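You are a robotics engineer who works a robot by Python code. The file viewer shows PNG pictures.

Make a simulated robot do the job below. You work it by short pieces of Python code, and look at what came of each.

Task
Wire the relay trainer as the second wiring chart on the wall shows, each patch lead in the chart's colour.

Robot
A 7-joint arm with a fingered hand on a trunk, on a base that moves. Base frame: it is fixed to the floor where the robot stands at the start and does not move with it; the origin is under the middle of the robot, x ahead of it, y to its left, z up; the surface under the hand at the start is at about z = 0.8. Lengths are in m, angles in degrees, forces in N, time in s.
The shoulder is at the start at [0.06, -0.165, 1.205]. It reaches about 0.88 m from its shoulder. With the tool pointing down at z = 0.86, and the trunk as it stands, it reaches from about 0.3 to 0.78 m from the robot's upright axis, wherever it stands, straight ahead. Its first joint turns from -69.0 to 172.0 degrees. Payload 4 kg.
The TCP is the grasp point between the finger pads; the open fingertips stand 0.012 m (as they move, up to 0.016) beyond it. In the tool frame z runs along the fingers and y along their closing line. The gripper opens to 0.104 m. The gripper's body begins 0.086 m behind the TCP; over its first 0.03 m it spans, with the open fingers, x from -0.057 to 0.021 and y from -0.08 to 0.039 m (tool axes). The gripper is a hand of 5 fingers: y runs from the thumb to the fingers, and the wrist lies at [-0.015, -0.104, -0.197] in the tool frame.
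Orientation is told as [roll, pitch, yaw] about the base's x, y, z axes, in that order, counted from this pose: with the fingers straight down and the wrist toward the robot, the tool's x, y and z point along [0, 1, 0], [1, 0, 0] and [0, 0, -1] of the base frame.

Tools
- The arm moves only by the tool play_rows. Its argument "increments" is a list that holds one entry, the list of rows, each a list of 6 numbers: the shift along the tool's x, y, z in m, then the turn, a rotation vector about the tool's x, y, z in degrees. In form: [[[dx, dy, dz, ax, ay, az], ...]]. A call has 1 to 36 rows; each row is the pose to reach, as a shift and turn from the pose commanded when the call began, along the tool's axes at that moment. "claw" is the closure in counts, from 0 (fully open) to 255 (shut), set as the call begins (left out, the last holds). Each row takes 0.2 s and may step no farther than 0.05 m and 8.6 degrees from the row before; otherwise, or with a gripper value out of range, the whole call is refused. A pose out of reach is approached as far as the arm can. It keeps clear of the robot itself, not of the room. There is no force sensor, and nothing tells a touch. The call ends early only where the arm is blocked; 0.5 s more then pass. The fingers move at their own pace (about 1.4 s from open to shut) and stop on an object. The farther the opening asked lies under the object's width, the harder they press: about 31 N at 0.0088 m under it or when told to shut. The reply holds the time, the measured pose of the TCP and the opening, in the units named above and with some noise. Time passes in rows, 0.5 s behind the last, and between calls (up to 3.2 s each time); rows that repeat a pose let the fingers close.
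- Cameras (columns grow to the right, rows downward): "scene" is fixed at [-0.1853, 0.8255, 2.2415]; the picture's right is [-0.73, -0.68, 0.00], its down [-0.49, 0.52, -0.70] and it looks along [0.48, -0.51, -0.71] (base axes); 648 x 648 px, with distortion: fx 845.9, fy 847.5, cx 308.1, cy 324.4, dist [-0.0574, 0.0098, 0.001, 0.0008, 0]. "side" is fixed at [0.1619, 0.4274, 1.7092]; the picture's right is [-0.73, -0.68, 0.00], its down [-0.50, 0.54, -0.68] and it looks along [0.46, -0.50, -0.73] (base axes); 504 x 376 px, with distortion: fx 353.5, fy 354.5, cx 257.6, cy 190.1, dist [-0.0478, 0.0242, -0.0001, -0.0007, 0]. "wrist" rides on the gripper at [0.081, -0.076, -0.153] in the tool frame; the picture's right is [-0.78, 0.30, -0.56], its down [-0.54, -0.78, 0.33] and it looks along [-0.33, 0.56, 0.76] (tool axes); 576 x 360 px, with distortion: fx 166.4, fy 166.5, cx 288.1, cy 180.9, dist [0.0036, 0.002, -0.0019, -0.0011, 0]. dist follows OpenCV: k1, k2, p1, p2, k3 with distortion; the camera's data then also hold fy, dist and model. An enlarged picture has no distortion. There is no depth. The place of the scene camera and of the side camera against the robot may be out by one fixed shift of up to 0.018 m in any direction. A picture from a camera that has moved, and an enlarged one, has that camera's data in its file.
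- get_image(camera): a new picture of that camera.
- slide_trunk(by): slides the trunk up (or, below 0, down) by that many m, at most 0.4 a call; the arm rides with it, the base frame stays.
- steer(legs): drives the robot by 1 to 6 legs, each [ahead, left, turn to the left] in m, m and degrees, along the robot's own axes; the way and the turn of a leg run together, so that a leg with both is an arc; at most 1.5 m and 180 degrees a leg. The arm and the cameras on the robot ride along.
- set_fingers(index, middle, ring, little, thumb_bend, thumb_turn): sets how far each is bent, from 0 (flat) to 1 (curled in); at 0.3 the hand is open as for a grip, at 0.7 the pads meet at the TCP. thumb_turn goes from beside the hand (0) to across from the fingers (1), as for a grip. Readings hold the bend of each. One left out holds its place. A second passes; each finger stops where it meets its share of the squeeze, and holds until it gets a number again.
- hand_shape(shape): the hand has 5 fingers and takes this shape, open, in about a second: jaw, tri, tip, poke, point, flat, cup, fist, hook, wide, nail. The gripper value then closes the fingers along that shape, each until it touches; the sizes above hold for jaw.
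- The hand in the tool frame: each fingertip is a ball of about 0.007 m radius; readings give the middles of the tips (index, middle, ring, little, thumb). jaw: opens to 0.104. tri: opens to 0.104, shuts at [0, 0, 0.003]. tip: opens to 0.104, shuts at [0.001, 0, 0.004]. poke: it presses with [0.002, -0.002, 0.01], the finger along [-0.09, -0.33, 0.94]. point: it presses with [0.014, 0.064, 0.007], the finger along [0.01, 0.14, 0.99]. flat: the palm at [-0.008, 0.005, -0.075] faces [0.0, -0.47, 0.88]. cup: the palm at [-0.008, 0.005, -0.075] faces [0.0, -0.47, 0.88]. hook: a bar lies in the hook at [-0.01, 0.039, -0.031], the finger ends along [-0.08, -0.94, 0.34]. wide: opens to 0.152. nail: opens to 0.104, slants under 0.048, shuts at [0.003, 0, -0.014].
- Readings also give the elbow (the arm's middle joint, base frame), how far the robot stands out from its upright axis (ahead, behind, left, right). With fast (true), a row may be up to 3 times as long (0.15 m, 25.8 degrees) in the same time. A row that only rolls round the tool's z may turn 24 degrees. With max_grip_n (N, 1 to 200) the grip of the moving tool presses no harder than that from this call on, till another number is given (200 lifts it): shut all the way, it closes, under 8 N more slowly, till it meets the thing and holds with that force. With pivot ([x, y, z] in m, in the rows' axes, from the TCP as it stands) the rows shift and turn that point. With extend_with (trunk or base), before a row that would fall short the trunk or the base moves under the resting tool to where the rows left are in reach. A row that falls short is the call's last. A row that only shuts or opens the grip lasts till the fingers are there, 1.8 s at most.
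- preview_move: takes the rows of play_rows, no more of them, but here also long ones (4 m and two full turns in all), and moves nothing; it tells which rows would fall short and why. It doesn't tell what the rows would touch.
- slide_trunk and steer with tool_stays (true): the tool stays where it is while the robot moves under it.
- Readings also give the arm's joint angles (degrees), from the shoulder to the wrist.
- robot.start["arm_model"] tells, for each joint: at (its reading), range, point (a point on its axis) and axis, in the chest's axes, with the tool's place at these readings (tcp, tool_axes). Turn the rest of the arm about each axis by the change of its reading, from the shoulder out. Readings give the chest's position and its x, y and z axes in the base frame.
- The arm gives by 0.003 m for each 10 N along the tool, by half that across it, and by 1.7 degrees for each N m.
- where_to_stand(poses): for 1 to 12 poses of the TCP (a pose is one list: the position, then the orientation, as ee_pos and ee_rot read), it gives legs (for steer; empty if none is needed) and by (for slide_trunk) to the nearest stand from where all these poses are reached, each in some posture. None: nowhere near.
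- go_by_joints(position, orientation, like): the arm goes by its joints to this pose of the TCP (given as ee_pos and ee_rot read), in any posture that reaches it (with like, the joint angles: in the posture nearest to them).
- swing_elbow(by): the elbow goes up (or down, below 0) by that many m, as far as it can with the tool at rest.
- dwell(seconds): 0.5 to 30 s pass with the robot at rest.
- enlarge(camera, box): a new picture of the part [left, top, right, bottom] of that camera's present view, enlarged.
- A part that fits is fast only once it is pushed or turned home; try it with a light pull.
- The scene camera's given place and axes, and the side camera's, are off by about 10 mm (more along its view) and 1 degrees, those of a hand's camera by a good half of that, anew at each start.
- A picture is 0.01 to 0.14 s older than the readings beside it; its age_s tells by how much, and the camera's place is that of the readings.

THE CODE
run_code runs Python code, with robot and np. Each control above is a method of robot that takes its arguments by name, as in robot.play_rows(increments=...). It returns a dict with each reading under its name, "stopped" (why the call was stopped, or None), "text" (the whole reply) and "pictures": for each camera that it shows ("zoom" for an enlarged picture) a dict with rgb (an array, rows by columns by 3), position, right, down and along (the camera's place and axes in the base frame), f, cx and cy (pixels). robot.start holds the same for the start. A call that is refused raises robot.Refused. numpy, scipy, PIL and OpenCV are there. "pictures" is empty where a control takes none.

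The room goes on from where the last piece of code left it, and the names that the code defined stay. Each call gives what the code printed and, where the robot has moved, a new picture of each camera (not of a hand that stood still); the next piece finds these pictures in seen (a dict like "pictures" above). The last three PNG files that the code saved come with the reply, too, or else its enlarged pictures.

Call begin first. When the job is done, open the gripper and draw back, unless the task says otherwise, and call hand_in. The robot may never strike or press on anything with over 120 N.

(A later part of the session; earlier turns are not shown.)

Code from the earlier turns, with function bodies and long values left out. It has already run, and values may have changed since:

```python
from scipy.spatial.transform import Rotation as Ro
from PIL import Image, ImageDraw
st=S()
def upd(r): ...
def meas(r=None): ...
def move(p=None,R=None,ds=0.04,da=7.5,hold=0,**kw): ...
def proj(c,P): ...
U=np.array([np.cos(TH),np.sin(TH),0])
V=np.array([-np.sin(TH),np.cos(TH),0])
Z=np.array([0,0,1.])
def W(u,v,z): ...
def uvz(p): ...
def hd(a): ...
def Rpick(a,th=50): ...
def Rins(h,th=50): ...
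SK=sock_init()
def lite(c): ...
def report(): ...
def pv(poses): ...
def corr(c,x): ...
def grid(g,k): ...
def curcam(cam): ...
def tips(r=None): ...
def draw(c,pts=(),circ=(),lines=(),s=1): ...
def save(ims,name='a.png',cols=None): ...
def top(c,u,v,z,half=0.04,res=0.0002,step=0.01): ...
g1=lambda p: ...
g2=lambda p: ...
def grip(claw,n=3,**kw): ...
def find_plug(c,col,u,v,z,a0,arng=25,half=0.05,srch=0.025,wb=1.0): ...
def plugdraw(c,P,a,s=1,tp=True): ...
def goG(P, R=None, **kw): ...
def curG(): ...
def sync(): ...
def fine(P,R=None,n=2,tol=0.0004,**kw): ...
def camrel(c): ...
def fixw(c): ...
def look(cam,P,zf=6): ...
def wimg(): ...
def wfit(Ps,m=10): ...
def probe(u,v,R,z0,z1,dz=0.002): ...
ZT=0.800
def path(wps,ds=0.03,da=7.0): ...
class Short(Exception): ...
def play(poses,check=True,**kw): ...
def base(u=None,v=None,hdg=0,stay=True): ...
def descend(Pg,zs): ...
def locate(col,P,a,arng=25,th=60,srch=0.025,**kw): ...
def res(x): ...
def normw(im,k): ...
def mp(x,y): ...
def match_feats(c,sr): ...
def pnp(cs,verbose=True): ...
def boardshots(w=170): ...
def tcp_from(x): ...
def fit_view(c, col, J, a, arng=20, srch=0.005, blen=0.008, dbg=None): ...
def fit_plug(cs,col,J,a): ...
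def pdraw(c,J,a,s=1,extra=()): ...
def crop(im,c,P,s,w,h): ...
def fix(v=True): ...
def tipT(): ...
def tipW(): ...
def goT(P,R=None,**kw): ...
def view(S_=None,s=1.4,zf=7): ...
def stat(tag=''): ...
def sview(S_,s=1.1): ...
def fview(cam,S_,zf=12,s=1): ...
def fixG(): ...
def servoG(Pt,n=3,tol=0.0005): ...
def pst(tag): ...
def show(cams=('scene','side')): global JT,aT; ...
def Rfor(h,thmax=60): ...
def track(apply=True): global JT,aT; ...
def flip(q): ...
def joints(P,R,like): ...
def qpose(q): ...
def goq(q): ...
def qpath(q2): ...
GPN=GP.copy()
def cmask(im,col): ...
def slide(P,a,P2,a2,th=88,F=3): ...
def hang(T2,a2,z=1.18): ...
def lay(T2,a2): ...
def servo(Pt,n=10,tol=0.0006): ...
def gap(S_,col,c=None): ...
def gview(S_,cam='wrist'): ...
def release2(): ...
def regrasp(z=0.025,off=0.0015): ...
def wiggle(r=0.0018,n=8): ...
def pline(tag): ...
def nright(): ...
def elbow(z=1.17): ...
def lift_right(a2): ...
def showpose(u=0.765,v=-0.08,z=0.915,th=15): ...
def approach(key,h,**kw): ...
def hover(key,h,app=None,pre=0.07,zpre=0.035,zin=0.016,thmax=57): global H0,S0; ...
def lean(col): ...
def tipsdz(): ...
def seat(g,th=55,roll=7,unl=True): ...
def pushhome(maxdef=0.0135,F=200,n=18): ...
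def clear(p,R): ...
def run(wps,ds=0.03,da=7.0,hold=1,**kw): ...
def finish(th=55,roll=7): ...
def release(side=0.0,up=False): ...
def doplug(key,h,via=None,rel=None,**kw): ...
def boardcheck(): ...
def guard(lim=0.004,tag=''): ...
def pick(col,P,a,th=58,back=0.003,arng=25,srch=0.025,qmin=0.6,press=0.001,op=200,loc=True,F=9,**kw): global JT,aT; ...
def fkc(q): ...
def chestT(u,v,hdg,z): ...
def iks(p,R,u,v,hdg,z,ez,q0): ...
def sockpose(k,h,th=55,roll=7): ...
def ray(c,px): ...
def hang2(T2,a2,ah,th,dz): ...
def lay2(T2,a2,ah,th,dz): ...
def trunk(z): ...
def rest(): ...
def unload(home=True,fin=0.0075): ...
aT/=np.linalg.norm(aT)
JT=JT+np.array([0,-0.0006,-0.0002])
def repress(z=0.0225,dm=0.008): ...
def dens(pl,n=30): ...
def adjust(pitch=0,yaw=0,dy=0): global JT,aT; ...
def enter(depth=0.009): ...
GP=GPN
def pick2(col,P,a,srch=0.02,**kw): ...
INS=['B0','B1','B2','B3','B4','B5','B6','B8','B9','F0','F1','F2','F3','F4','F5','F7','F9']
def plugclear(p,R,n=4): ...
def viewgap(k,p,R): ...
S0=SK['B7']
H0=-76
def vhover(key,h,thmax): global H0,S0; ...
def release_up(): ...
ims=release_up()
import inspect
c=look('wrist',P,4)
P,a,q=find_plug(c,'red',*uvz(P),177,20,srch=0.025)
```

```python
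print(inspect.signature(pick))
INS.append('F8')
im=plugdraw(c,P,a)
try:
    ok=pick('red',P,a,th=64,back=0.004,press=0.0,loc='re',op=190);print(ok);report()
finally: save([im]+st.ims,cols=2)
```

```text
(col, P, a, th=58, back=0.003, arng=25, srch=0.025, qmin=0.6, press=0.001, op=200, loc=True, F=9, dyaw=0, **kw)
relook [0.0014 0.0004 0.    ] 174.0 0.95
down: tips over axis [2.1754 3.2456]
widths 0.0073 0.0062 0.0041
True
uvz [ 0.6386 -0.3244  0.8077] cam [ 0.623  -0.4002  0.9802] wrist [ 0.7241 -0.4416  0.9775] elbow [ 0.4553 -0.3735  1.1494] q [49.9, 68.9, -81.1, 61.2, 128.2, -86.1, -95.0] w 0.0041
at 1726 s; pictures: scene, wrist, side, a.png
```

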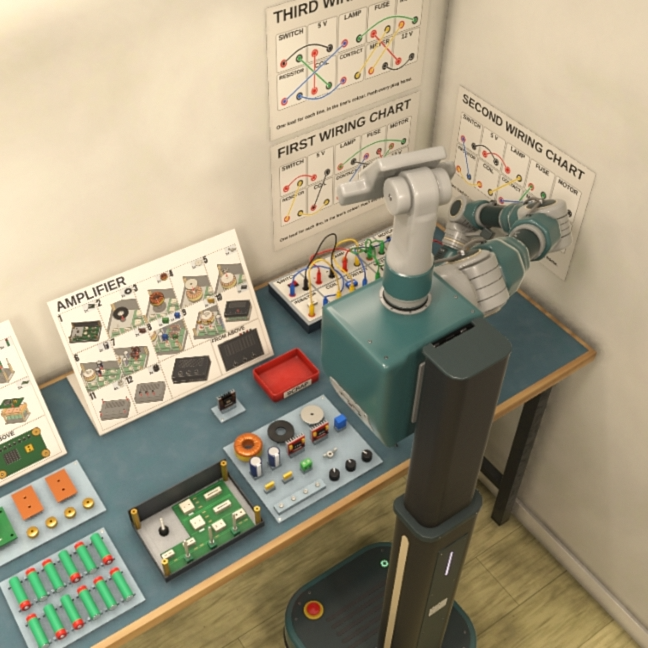

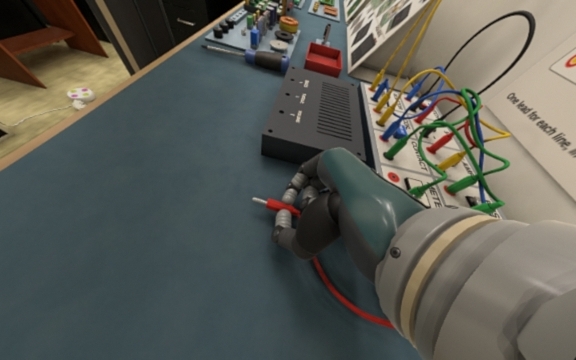

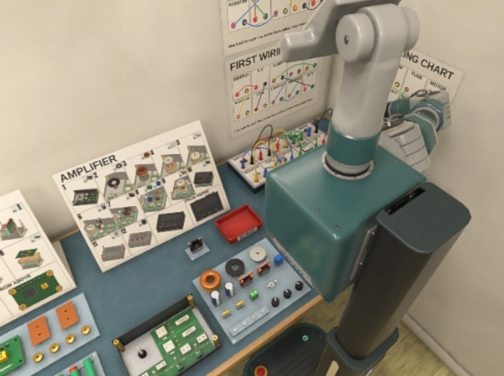

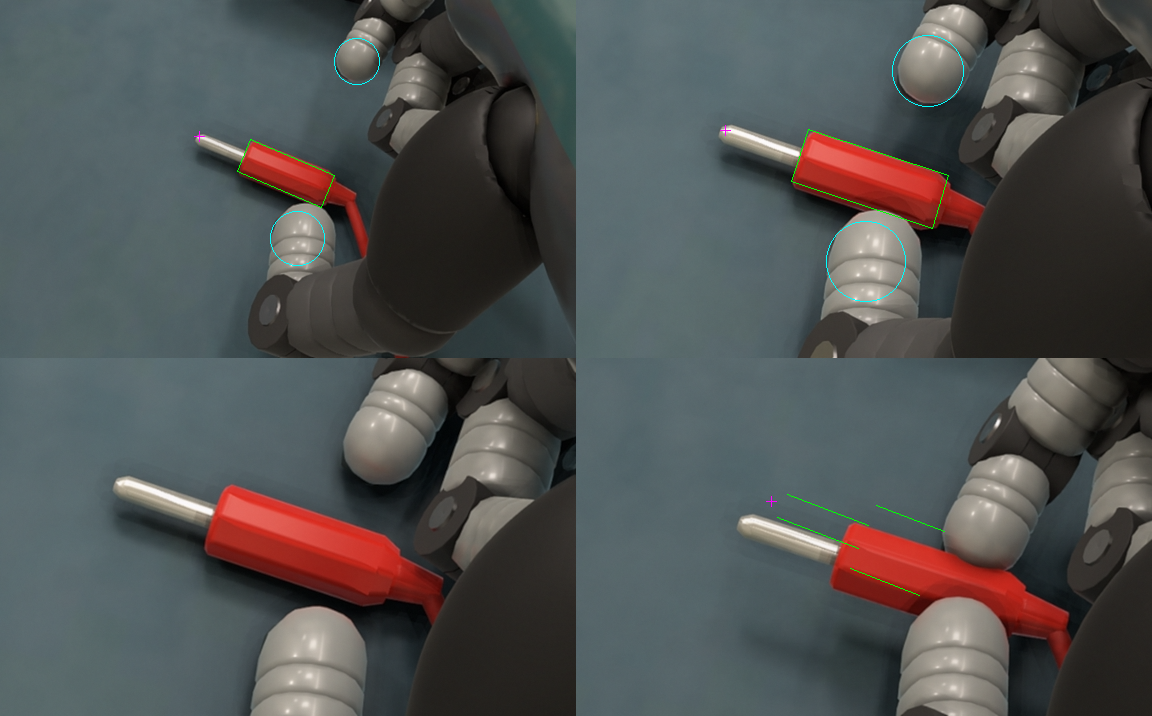

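```python
r=robot.dwell(seconds=0.5);print(r['grip_width'])
print(uvz(curG()),uvz(st.p-meas()[0]))
c=look('wrist',curG(),6)
save([Image.fromarray(c['rgb']).resize((1152,720))])
print(r['text'])
```

```text
0.004
[ 0.642  -0.3255  0.8218] [-0.0016  0.0024  0.0006]
t: 1726.5
ee_pos: [0.5572, -0.4501, 0.8076]
ee_rot: [26.0, -0.4, 70.6]
grip_width: 0.004
shape: nail
bend: [0.76, 0.98, 1.0, 1.0, 0.5, 1.0]
fingertips: [[0.0041, 0.0063, -0.0131], [-0.0096, -0.0029, -0.0552], [-0.0245, -0.0055, -0.0619], [-0.0359, -0.0065, -0.0679], [0.0022, -0.0151, -0.0144]]
joint angles: [49.9, 68.9, -81.1, 61.2, 128.2, -86.1, -95.0]
elbow: [0.3677, -0.46, 1.1494]
trunk travel left (down, up): [-0.732, 0.178]
robot x, y, heading: [0.3009, 0.0383, -11.9]
stands out: [0.494, 0.24, 0.24, 0.601]
chest position: [0.3038, 0.0333, 1.2367]
chest axes: [[0.9785, -0.2062, -0.0018], [0.2062, 0.9785, 0.0042], [0.0009, -0.0045, 1.0]]
at 1726 s; pictures: scene, wrist, side, a.png
```

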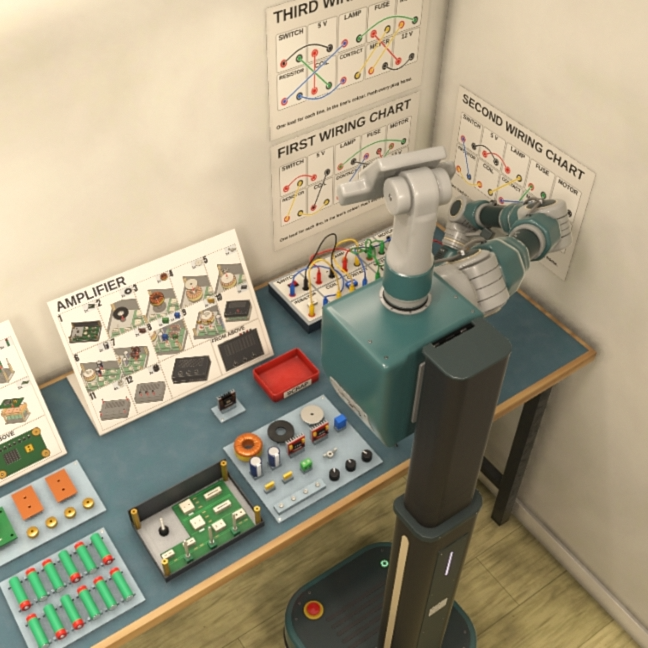

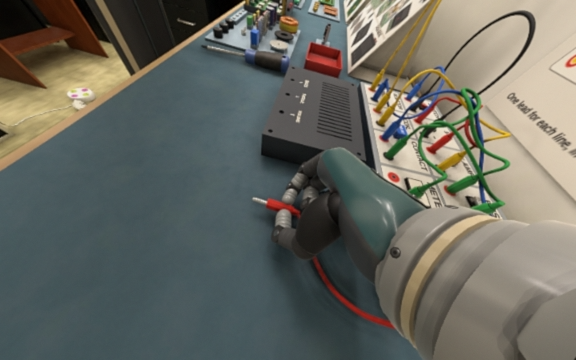

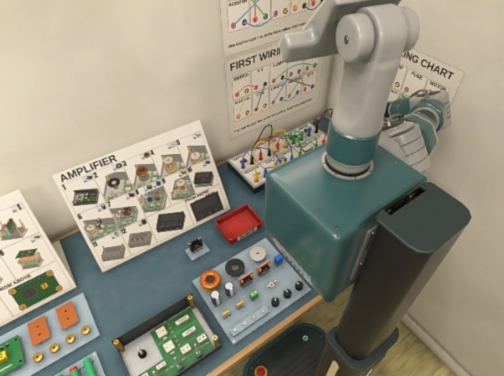

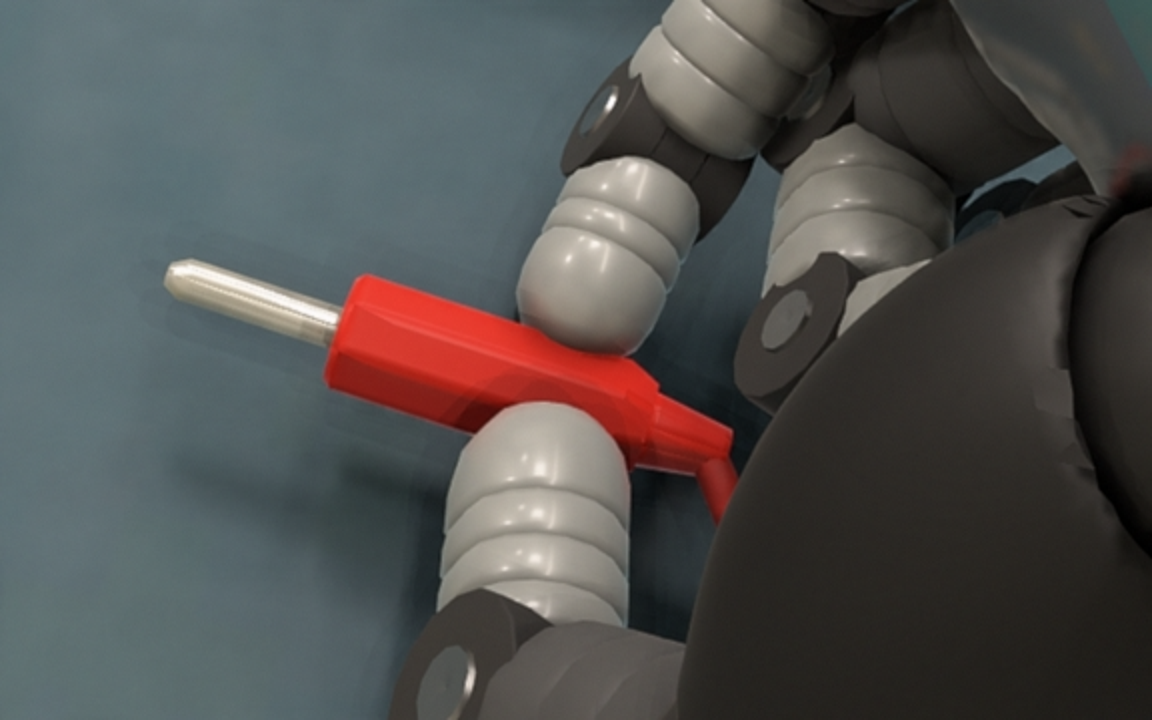

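```python
tp=np.array(r['fingertips']);mid=(tp[0]+tp[4])/2;print(mid,JT,aT)
p,R=meas()
im=Image.fromarray(c['rgb']).resize((1152,720));d=ImageDraw.Draw(im);s=1152/c['rgb'].shape[1]
for X,colr in [(tp[0],'cyan'),(tp[4],'cyan'),(mid,'lime')]:
    uv=proj(c,p+R@X)[0]*s;rad=np.linalg.norm(proj(c,p+R@X+0.007*np.array(c['right']))[0]*s-uv)
    d.ellipse([uv[0]-4,uv[1]-4,uv[0]+4,uv[1]+4],fill=colr)
    if colr=='cyan': d.ellipse([uv[0]-rad,uv[1]-rad,uv[0]+rad,uv[1]+rad],outline=colr)
A=proj(c,p+R@(mid+0.035*aT))[0]*s;B=proj(c,p+R@(mid-0.02*aT))[0]*s;d.line([*A,*B],fill='lime')
save([im])
```

```text
[ 0.0032 -0.0044 -0.0138] [ 0.0195 -0.0005 -0.0043] [0.9272 0.     0.3746]
at 1726 s; pictures: a.png
```

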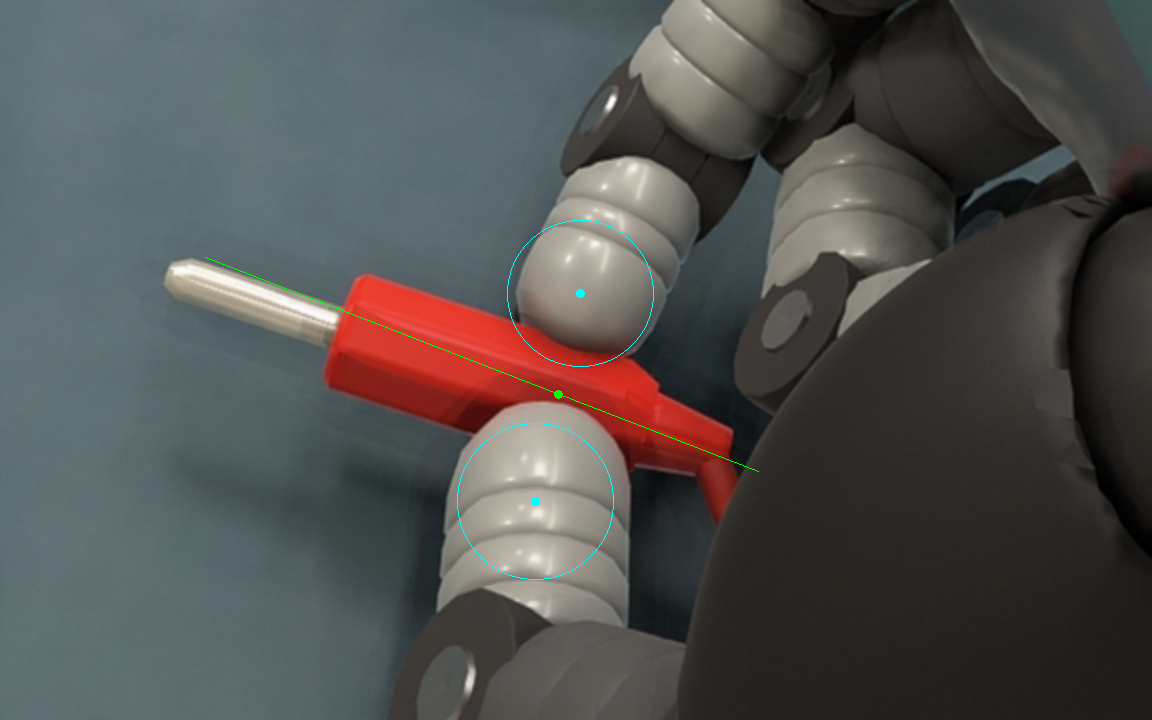

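```python
JT=JT+np.array([0,-0.004,0])
run([(W(0.648,-0.325,0.84),Rpick(174,64)),(W(0.665,-0.32,0.87),Rpick(174,64))]);report()
print(np.array(st.last['fingertips'])[[0,4]])
save([draw(look('wrist',curG(),2.0))])
```

```text
uvz [ 0.6633 -0.3196  0.8547] cam [ 0.6501 -0.3961  1.0271] wrist [ 0.7522 -0.435   1.0239] elbow [ 0.4646 -0.3758  1.1604] q [55.1, 69.2, -78.7, 62.9, 125.8, -91.8, -90.0] w 0.004
[[ 0.0041  0.0063 -0.0131]
 [ 0.0022 -0.0151 -0.0144]]
at 1728 s; pictures: scene, wrist, side, a.png
```

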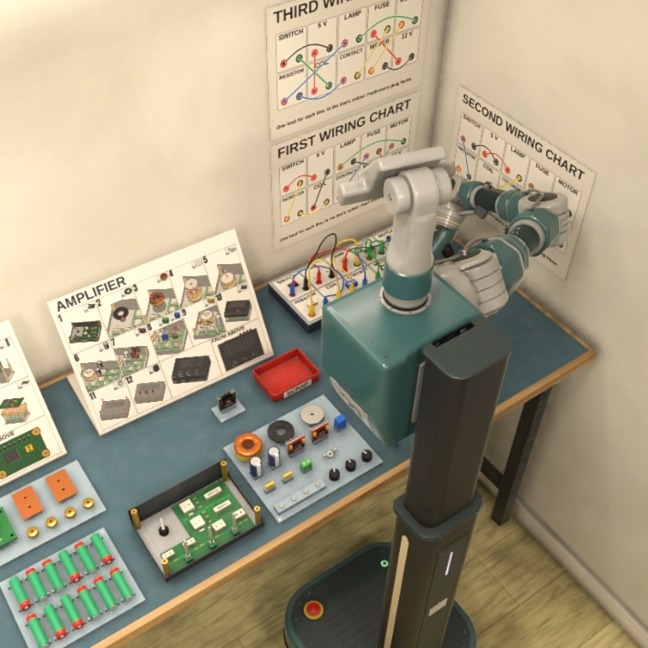

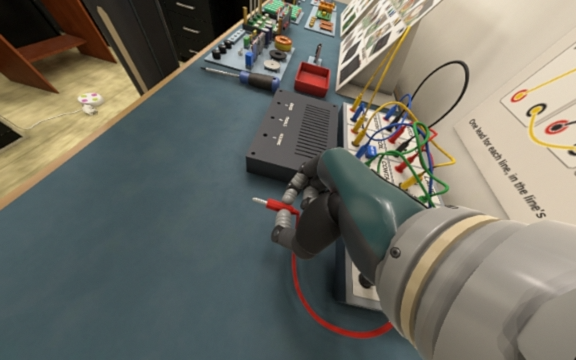

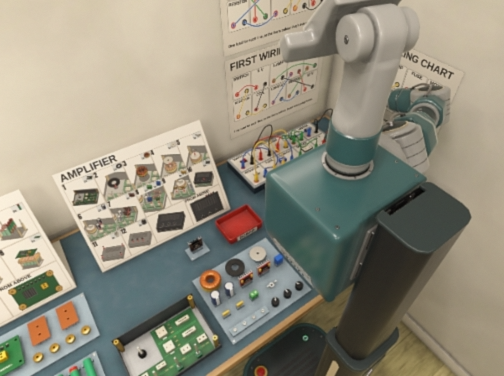

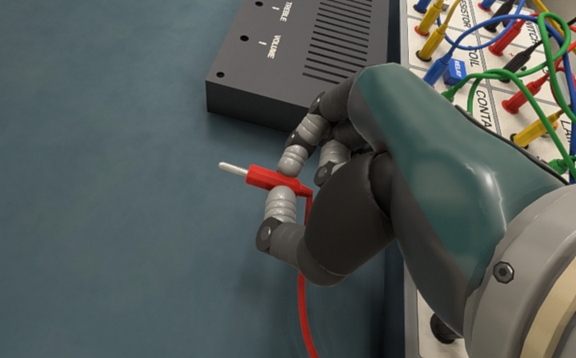

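```python
Ra=Rpick(174,64);Rb=Rins(0,15)
print(np.degrees(np.linalg.norm(Ro.from_matrix(Rb@Ra.T).as_rotvec())), uvz(Ro.from_matrix(Rb@Ra.T).as_rotvec()))
print([uvz(Ra[:,i]) for i in range(3)],[uvz(Rb[:,i]) for i in range(3)])
```

```text
41.417994498977826 [-0.0375 -0.7149  0.1002]
[array([-0.8939,  0.0939,  0.4384]), array([0.1045, 0.9945, 0.    ]), array([-0.436 ,  0.0458, -0.8988])] [array([-0.9659, -0.    , -0.2588]), array([0., 1., 0.]), array([ 0.2588, -0.    , -0.9659])]
at 1728 s; pictures: none, as the robot has not moved
```

```python
run([(W(0.69,-0.30,0.925),Rpick(177,80)),(W(0.715,-0.275,0.925),Rins(0,15))]);report()
base(0.15,0.10,stay=True);report()
print(np.array(st.last['fingertips'])[[0,4]])
save(show(cams=('side',)))
```

```text
uvz [ 0.7224 -0.2768  0.9115] cam [ 0.6041 -0.3524  1.0381] wrist [ 0.6852 -0.3807  1.1056] elbow [ 0.3862 -0.4023  1.2186] q [51.5, 86.5, -71.5, 94.7, 127.7, -57.3, -105.5] w 0.0014
base [0.1482 0.0965] 0.1 None chest z 1.2396
uvz [ 0.721  -0.2771  0.9105] cam [ 0.603  -0.3535  1.0369] wrist [ 0.6843 -0.382   1.1041] elbow [ 0.3688 -0.3597  1.1685] q [63.4, 62.7, -71.7, 63.7, 121.5, -69.9, -105.9] w 0.0012
[[ 0.0037  0.0068 -0.0119]
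 [ 0.0033 -0.0133 -0.0136]]
pnp n 14 / 14 med 0.17 dt mm [-1.5  1.6 -0.7] dr [0.08 0.23 0.02] sd mm [0.66 0.53 0.21]
fit q [1.6, 1.47] res mm [0.04 0.04] ang res [ 0. -0.]
JT [ 0.021  -0.0024 -0.0004] theta 65.6 yaw -0.5 lever 22.1 off [-2.1 -1.7  4.7] w 0.0012
at 1733 s; pictures: scene, wrist, side, a.png
```

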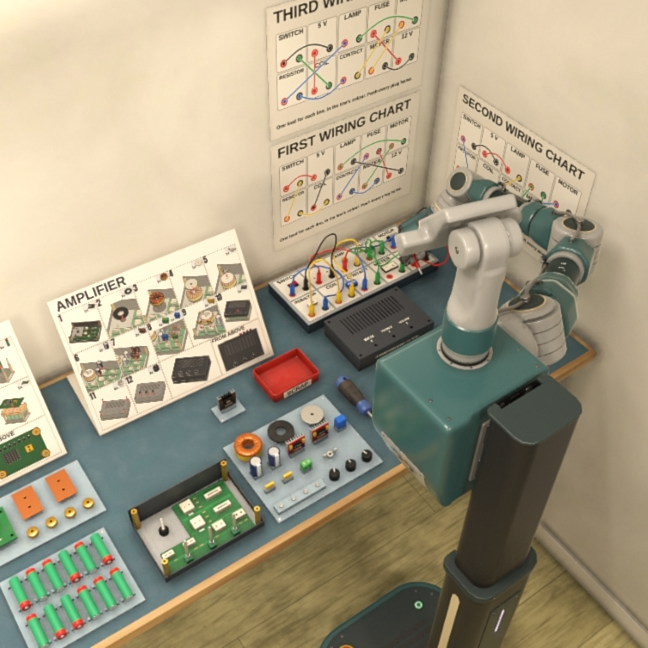

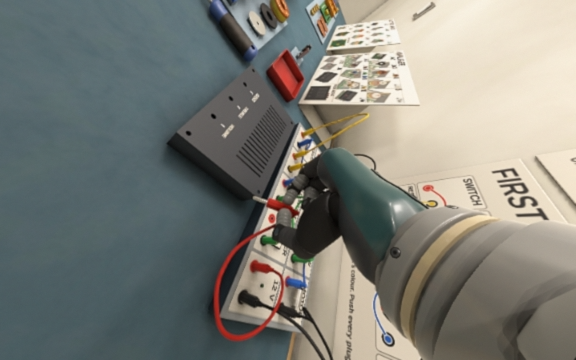

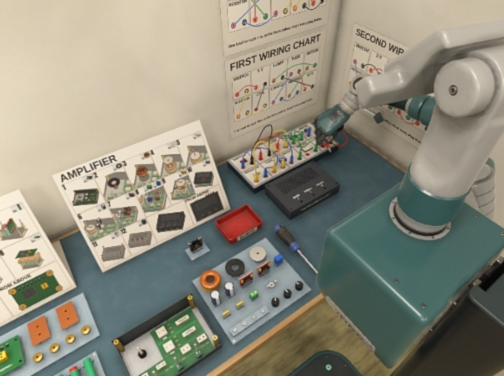

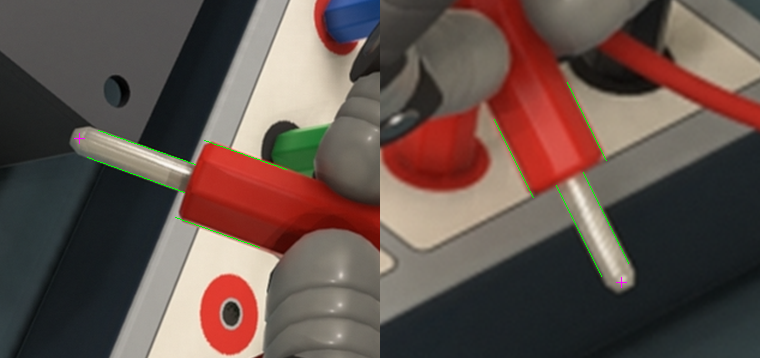

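```python
r=upd(robot.dwell(seconds=0.5));print(r['grip_width'],np.array(r['fingertips'])[[0,4]],r['bend'])
save(show(cams=('side',)))
```

```text
0.0012 [[ 0.0037  0.0068 -0.0119]
 [ 0.0033 -0.0133 -0.0136]] [0.75, 0.99, 1.0, 1.0, 0.5, 1.0]
pnp n 14 / 14 med 0.15 dt mm [-1.3  1.7 -0.7] dr [0.14 0.21 0.06] sd mm [0.66 0.53 0.21]
fit q [1.6, 1.47] res mm [0.1 0.1] ang res [-0. -0.]
JT [ 0.021  -0.0024 -0.0004] theta 65.6 yaw -0.5 lever 22.1 off [-2.1 -1.6  4.6] w 0.0012
at 1733 s; pictures: scene, wrist, side, a.png
```

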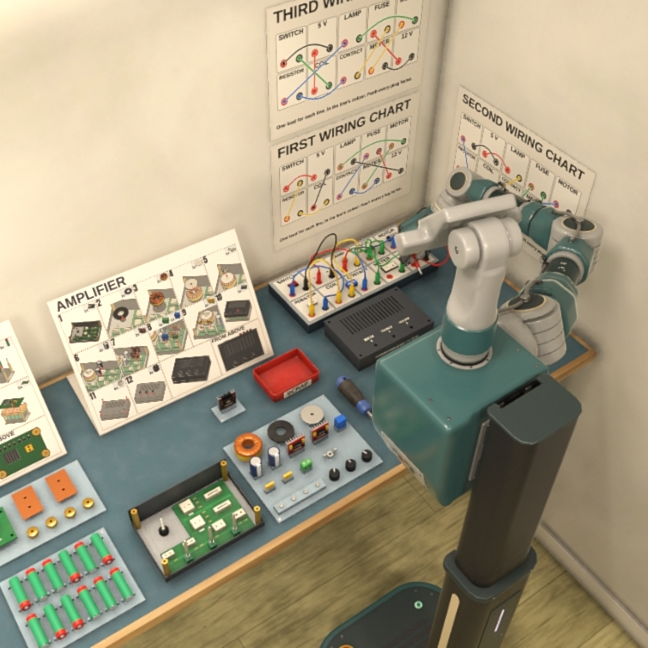

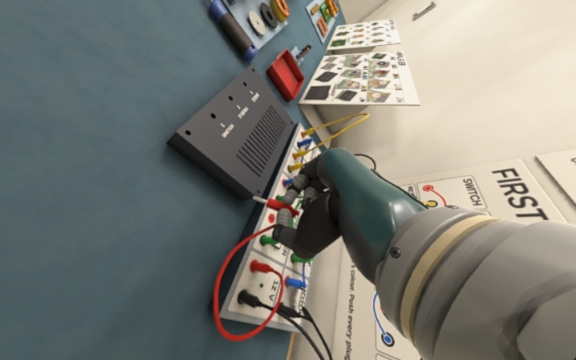

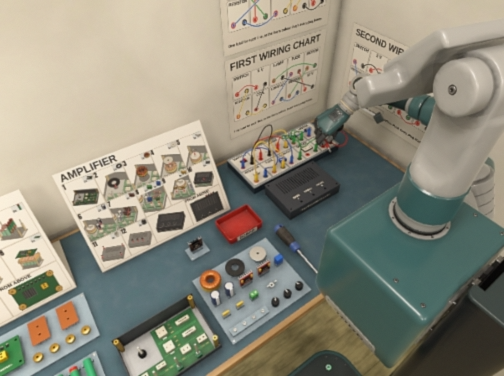

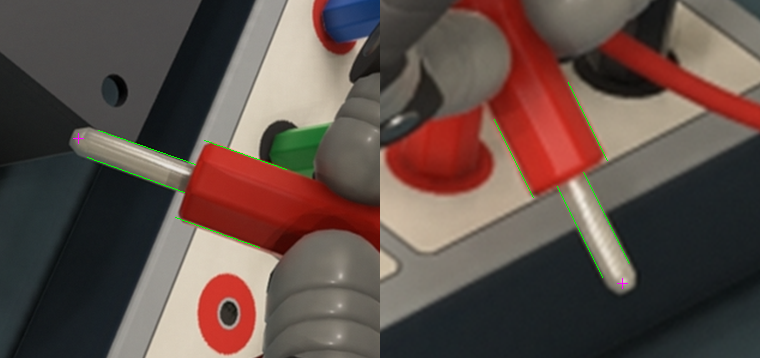

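```python
base(0.18,0.10,stay=True)
def tipinfo(): 
    T=np.array(st.last['fingertips']);print('w',st.last['grip_width'],T[0],T[4])
run([(W(0.725,-0.28,0.95),Rins(-35,30))],da=5);report();tipinfo()
Ri=Rfor(-78,58)
S0=SK['F6'];print(uvz(S0))
goT(S0+0.08*Z-0.045*U-0.01*V,Ri,da=5,ds=0.015);report();tipinfo()
save([draw(look('wrist',curG(),2.0)),draw(look('wrist',curG(),5.0))])
```

```text
base [0.179  0.1063] 0.6 None chest z 1.2407
uvz [ 0.7321 -0.2847  0.9382] cam [ 0.568  -0.2628  1.0294] wrist [ 0.6019 -0.3201  1.1161] elbow [ 0.3018 -0.3948  1.205 ] q [57.3, 81.8, -74.4, 99.6, 86.5, -28.1, -49.8] w 0.0012
w 0.0012 [ 0.0037  0.0068 -0.0119] [ 0.0033 -0.0133 -0.0136]
[ 0.7733 -0.2592  0.833 ]
uvz [ 0.7323 -0.2804  0.947 ] cam [ 0.6222 -0.1271  0.9583] wrist [ 0.5965 -0.1462  1.0627] elbow [ 0.3704 -0.359   1.1417] q [50.1, 65.0, -73.5, 112.3, 0.0, -79.5, 29.7] w 0.0008
w 0.0008 [ 0.0037  0.0068 -0.0119] [ 0.0033 -0.0133 -0.0136]
at 1740 s; pictures: scene, wrist, side, a.png
```

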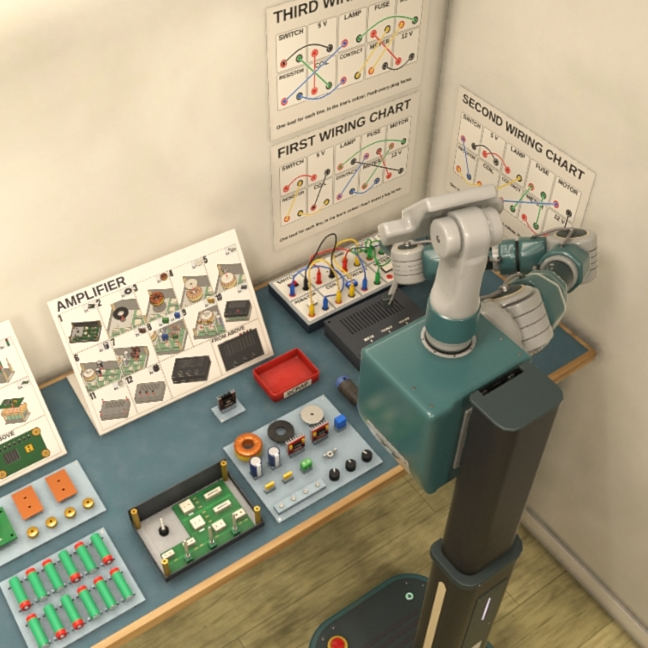

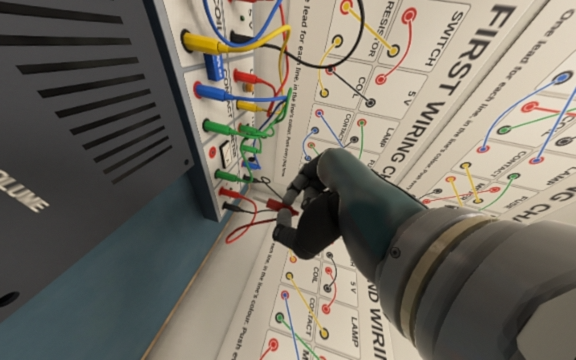

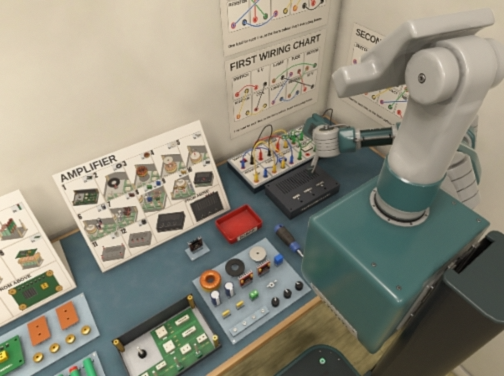

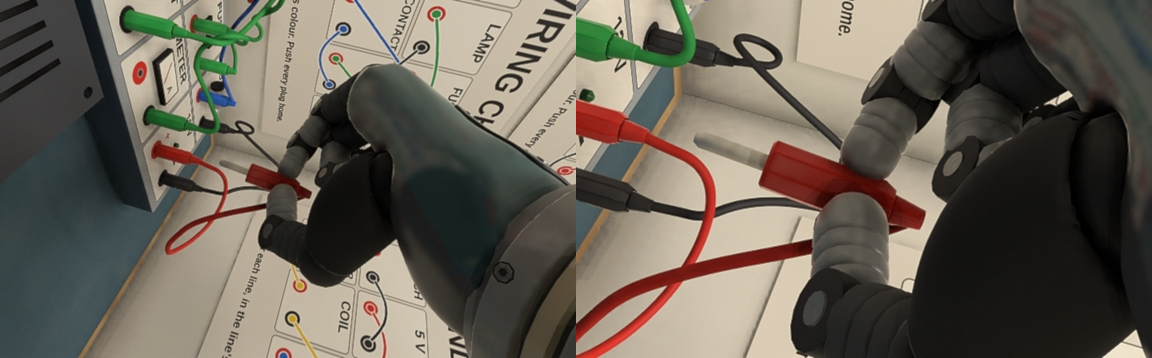

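```python
vhover('F6',-78,58);tipinfo()
```

```text
uvz [ 0.7771 -0.2731  0.8776] cam [ 0.6667 -0.12    0.8884] wrist [ 0.6411 -0.1387  0.993 ] elbow [ 0.4044 -0.3293  1.0992] q [47.8, 54.6, -75.7, 95.7, -5.6, -72.8, 33.2] w 0.0008
[(21.9, 'tip', 'F7'), (26.7, 'tip', 'F5'), (27.4, 'iPIP', 'B5'), (31.4, 'iMCP', 'F4')]
pnp n 20 / 20 med 0.18 dt mm [-3.5  0.2 -0.5] dr [0.12 0.19 0.21] sd mm [0.16 0.14 0.11]
track q 1.44 pitch,yaw [-0.3 -0.1] ty,tn,slip mm [-0.1  0.1  0.4]
tip-S [-2.0646 -1.0095  6.945 ]
w 0.0008 [ 0.0037  0.0068 -0.0119] [ 0.0033 -0.0133 -0.0136]
at 1745 s; pictures: scene, wrist, side, a.png
```

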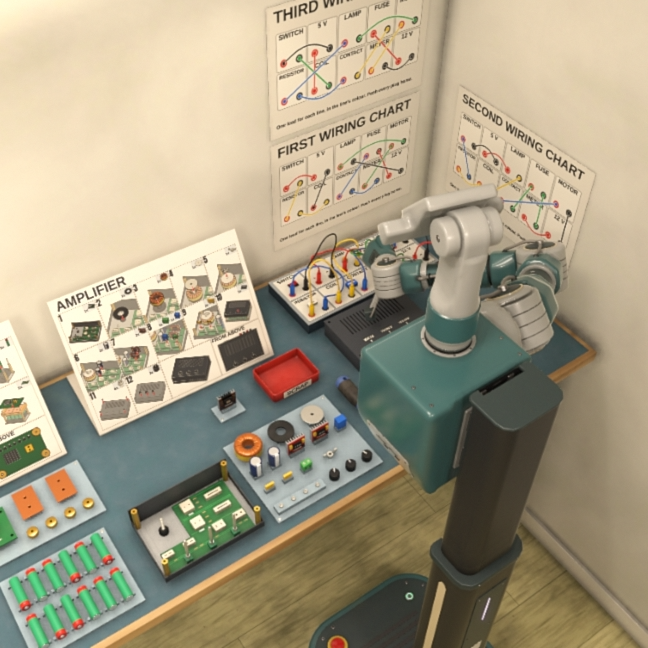

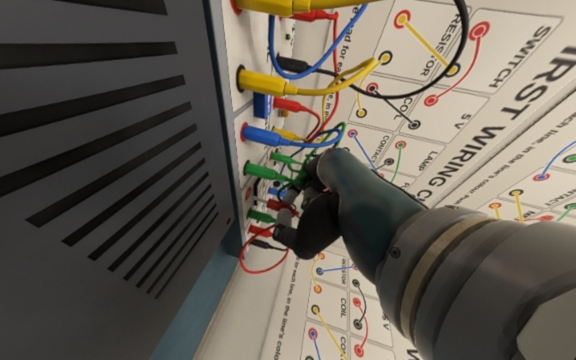

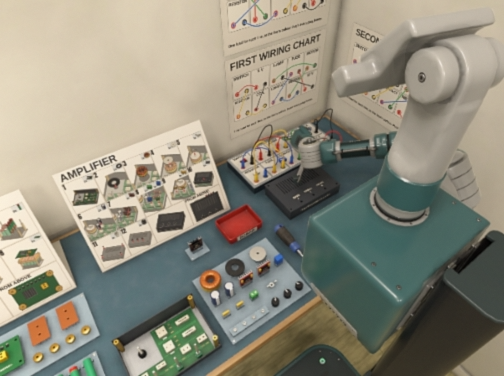

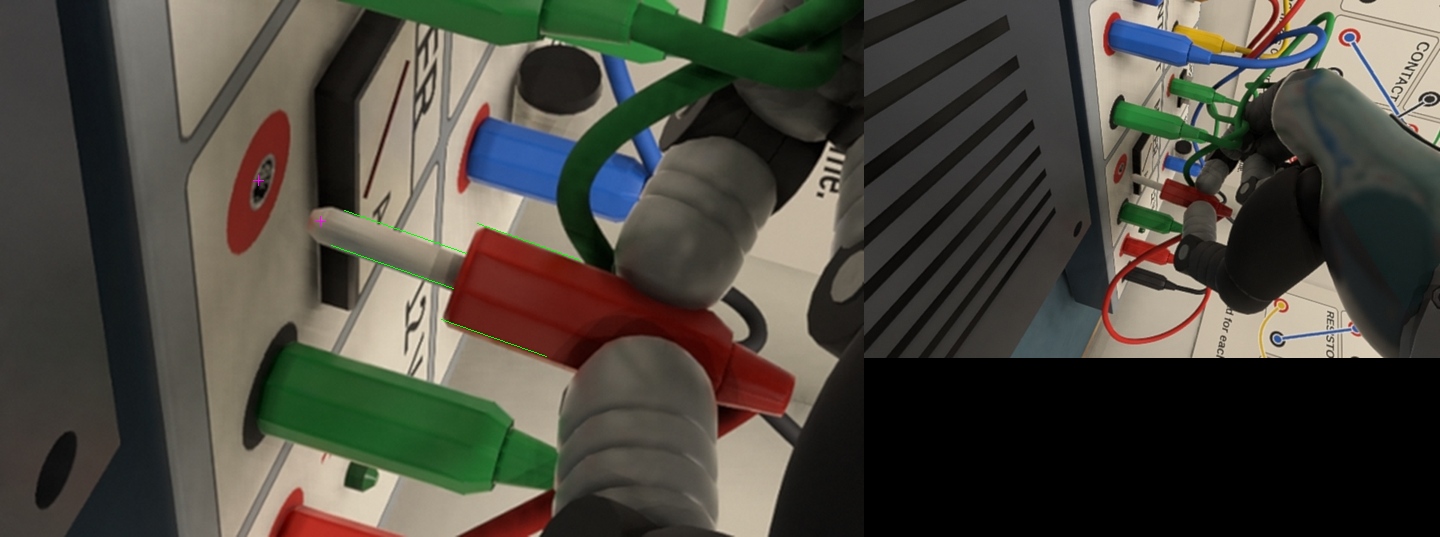

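```python
adjust(-0.15,-0.1)
st.center=True
servo(S0+0.003*Z,n=4);servo(S0+0.002*Z)
im0=view(S0,1.2)
print(clear(*meas()))
g=enter();tipinfo();print(plugclear(*meas()));print(clear(*meas()))
save([im0,sview(S0,1.2)],cols=2)
```

```text
pnp n 20 / 20 med 0.16 dt mm [-3.5  0.2 -0.5] dr [0.12 0.19 0.21] sd mm [0.16 0.14 0.11]
 servo [[2.1, 1.1, -3.9], [-0.1, -0.6, -0.1], [0.0, -0.5, 0.1]]
pnp n 14 / 14 med 0.15 dt mm [-3.5  0.  -0.4] dr [0.1  0.27 0.  ] sd mm [0.21 0.22 0.29]
 servo [[0.0, -0.5, -0.9]]
{'sign': np.float64(0.21004371258255544), 'sign2': np.float64(0.6807005755850767), 'rwall': np.float64(0.25301025381712816), 'bwall': np.float64(0.1294263592329019), 'cam-amp': np.float64(0.039337243771519044)}
entered: gap 10.9 G-S [ 1.7  5.2 32.3] cmd-meas [-0.4  0.4 -1.4] 0.0
w 0.0 [ 0.0048  0.0051 -0.012 ] [ 0.0012 -0.0141 -0.0138]
[(17.7, 'tip', 'F5'), (19.7, 'iMCP', 'F4'), (19.9, 'iPIP', 'B5'), (24.6, 'tip', 'F7')]
{'sign': np.float64(0.20290057854479757), 'sign2': np.float64(0.6751488927270881), 'rwall': np.float64(0.2573535437674039), 'bwall': np.float64(0.1287007982122219), 'cam-amp': np.float64(0.028380446801548064)}
at 1750 s; pictures: scene, wrist, side, a.png
```

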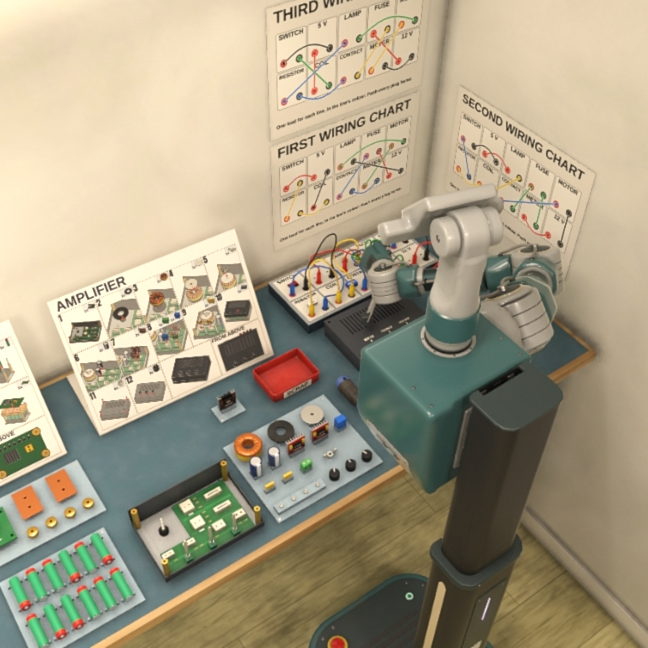

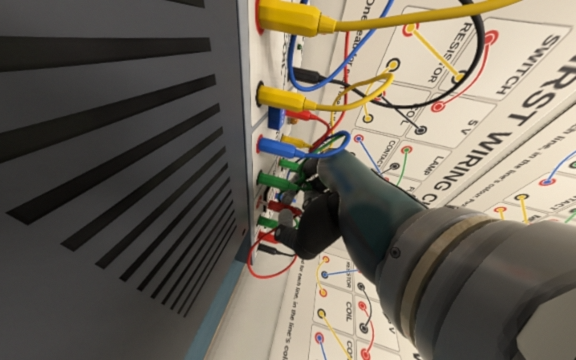

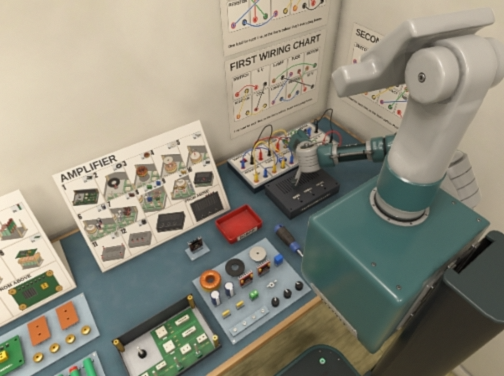

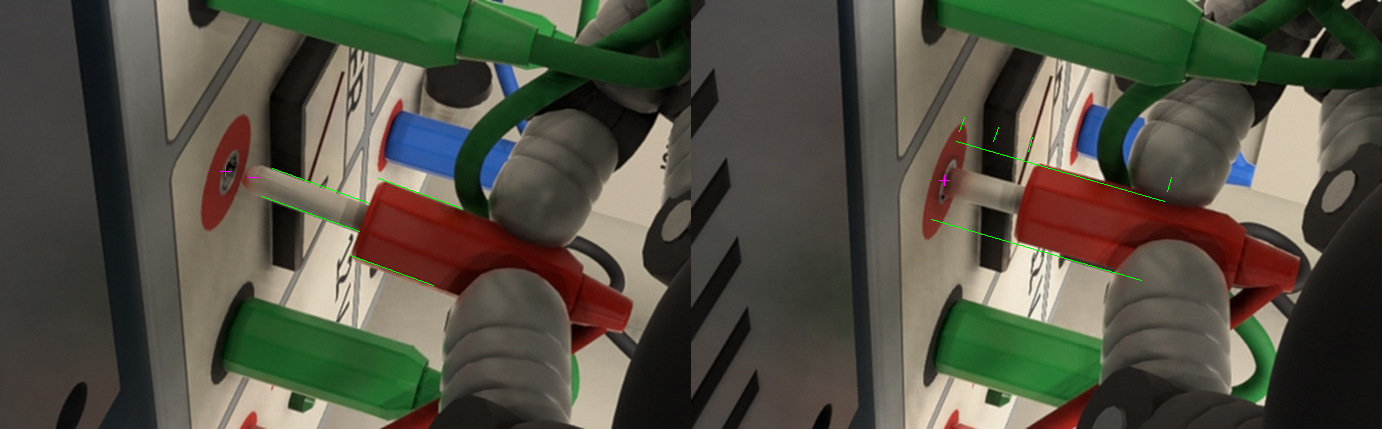

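```python
st.center=False
home,ims=finish(th=53,roll=7);print(home);tipinfo();print(plugclear(*meas()))
save(ims,cols=2)
```

```text
at detent: gap 6.0 True lever 21.3 defl -2.9
 regrasp [[1.7, -3.3, 1.0], [0.4, 0.6, -0.1], [-0.4, -0.0, -0.3]]
 push gap/Gz/defl 5.8/28.1/-1.5 5.8/27.9/-4.2 5.7/27.0/-6.8 4.5/24.7/-5.8 4.3/23.4/-6.5 3.8/22.5/-8.5 4.2/21.9/-8.8 3.5/20.8/-10.8 w -1.3/16.9/-6.9 G-S [ 1.1  4.1 16.9] w 0.0014
home True tips dz 3.1
True
w 0.0209 [ 0.0013  0.0183 -0.0134] [ 0.0032 -0.0178 -0.0144]
[(14.2, 'iMCP', 'F4'), (20.0, 'tip', 'F5'), (20.9, 'iPIP', 'B5'), (21.0, 'iMCP', 'F5')]
at 1774 s; pictures: scene, wrist, side, a.png
```

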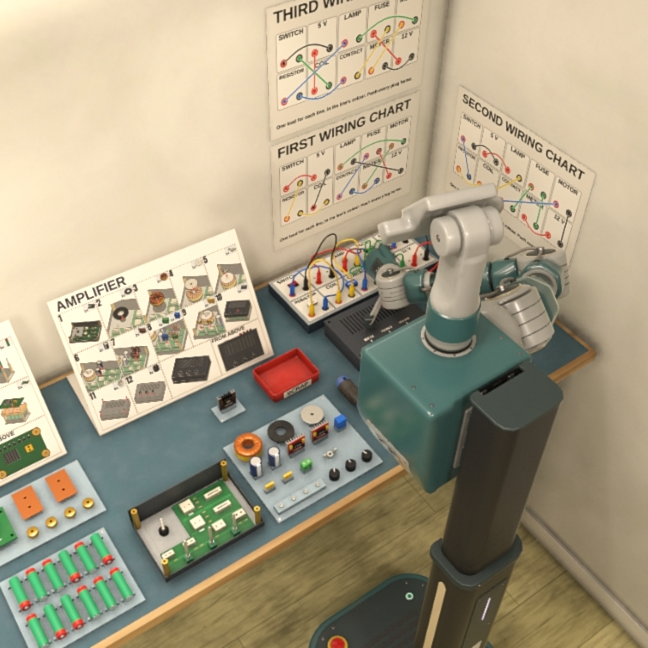

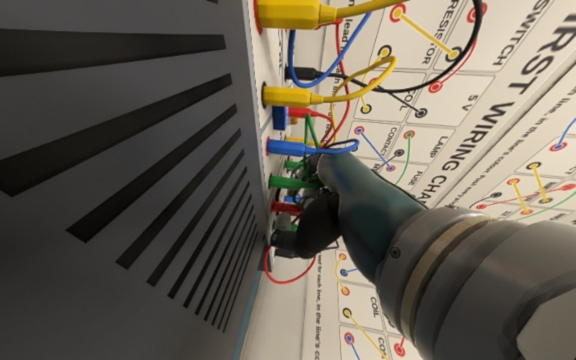

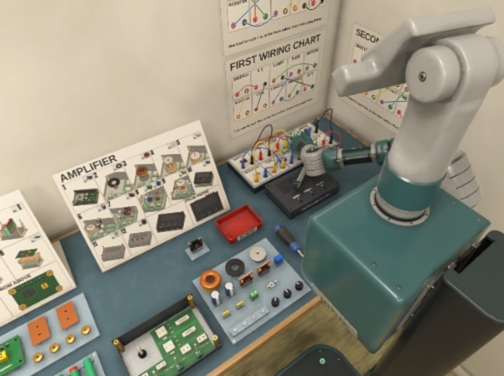

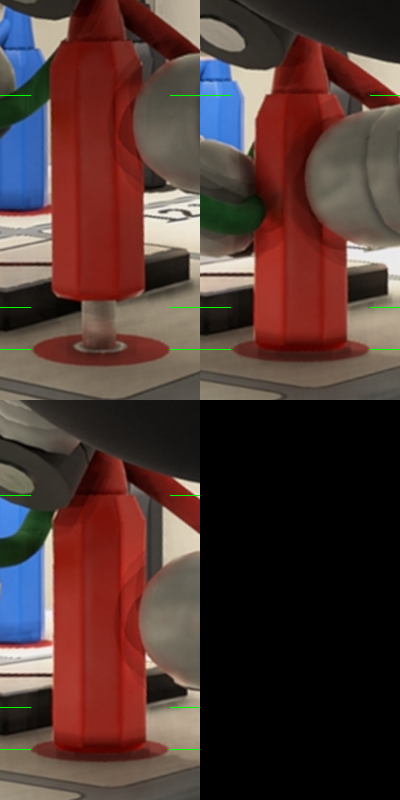

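```python
INS.append('F6')
c1=look('wrist',S0+0.03*Z+0.012*U,5)
ims=[Image.fromarray(c1['rgb']).resize((960,600))]
for cm,zf in [('side',8),('scene',10)]:
    cc=look(cm,S0+0.04*Z+0.02*U,zf);ims.append(Image.fromarray(cc['rgb']).resize((int(600*cc['rgb'].shape[1]/cc['rgb'].shape[0]),600)))
save(ims,cols=2)
```

```text
at 1774 s; pictures: a.png
```

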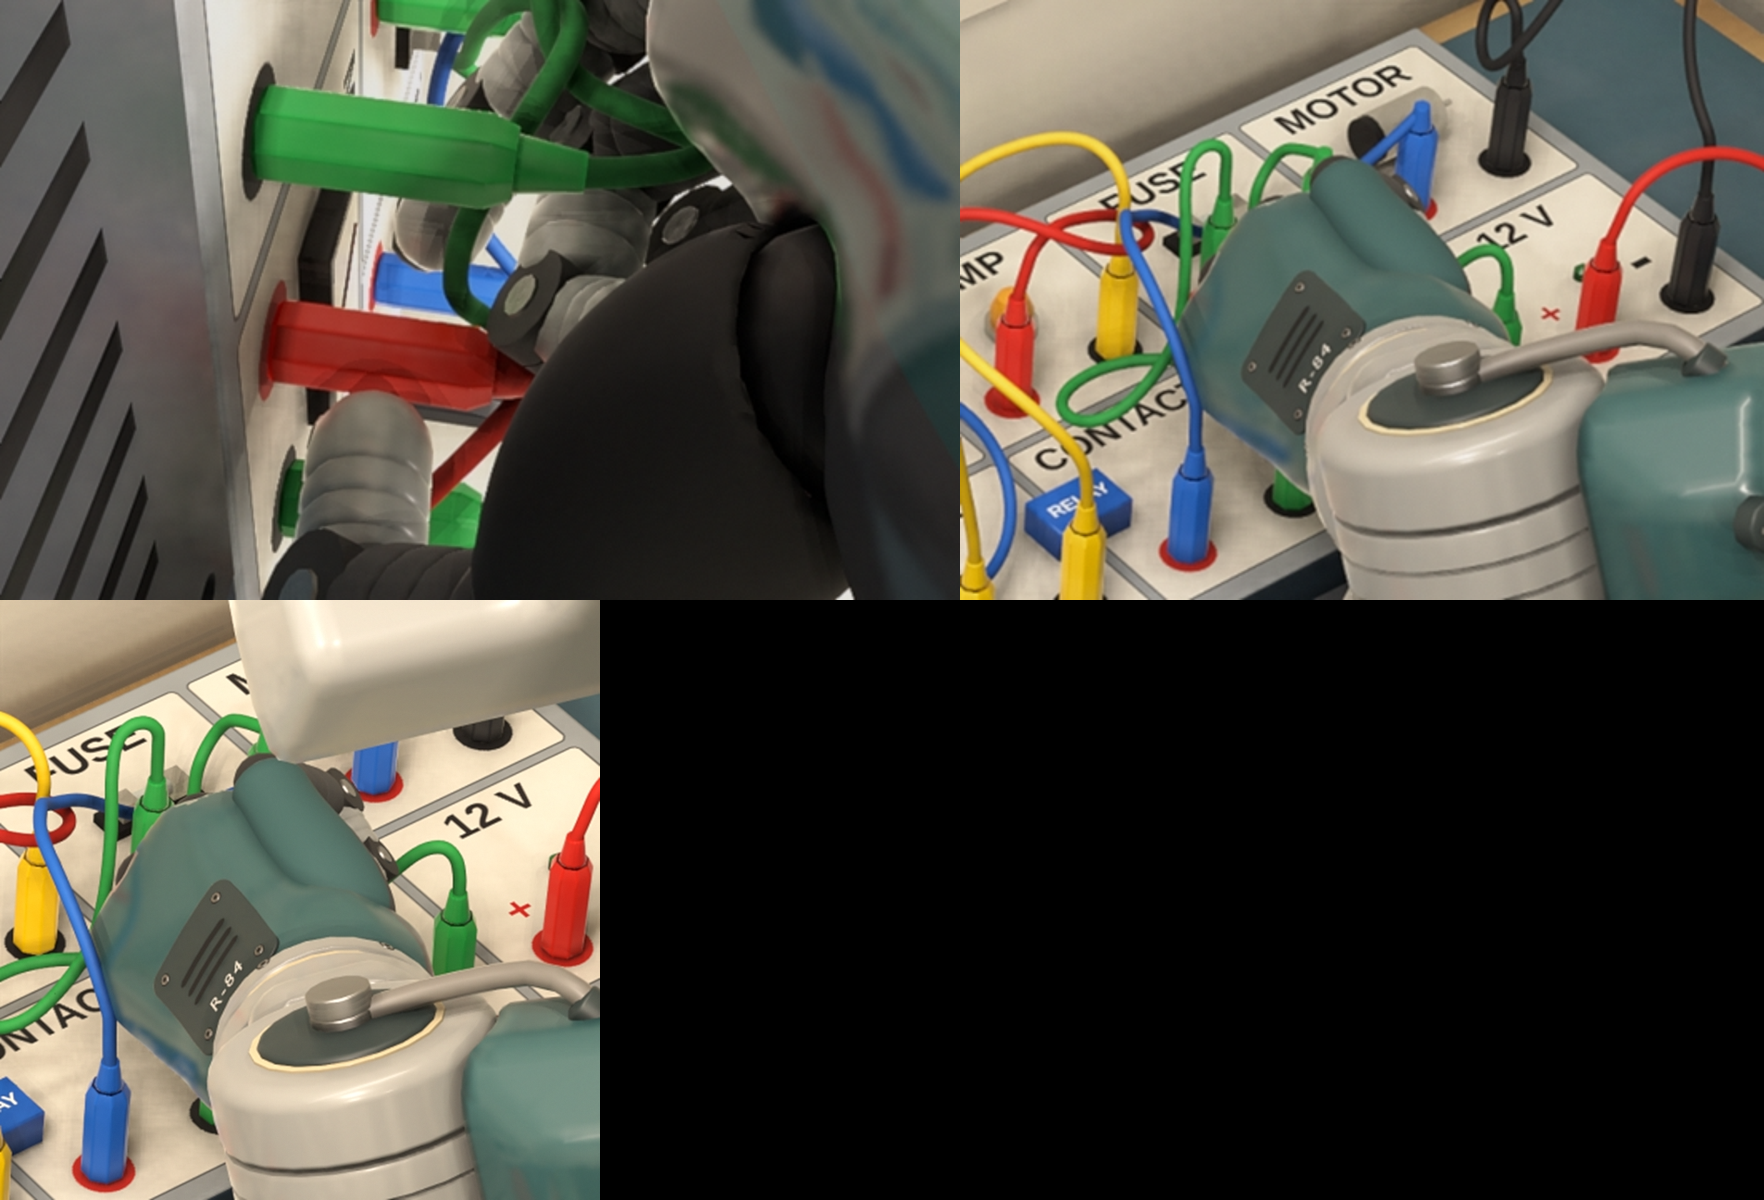

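```python
move(st.p+0.004*Z,ds=0.004,hold=1)
grip(175,4);tipinfo()
i1=Image.fromarray(look('wrist',S0+0.03*Z+0.012*U,4)['rgb']).resize((864,540))
move(st.p+0.010*Z-0.002*hd(H0),ds=0.004,hold=1);print(uvz(st.p-meas()[0])*1000)
i2=Image.fromarray(look('wrist',S0+0.035*Z+0.012*U,4)['rgb']).resize((864,540))
save([i1,i2],cols=2)
```

```text
w 0.0329 [ 0.0027  0.0234 -0.013 ] [ 0.0017 -0.0255 -0.0146]
[-0.7087  1.1304 -1.6   ]
at 1777 s; pictures: scene, wrist, side, a.png
```

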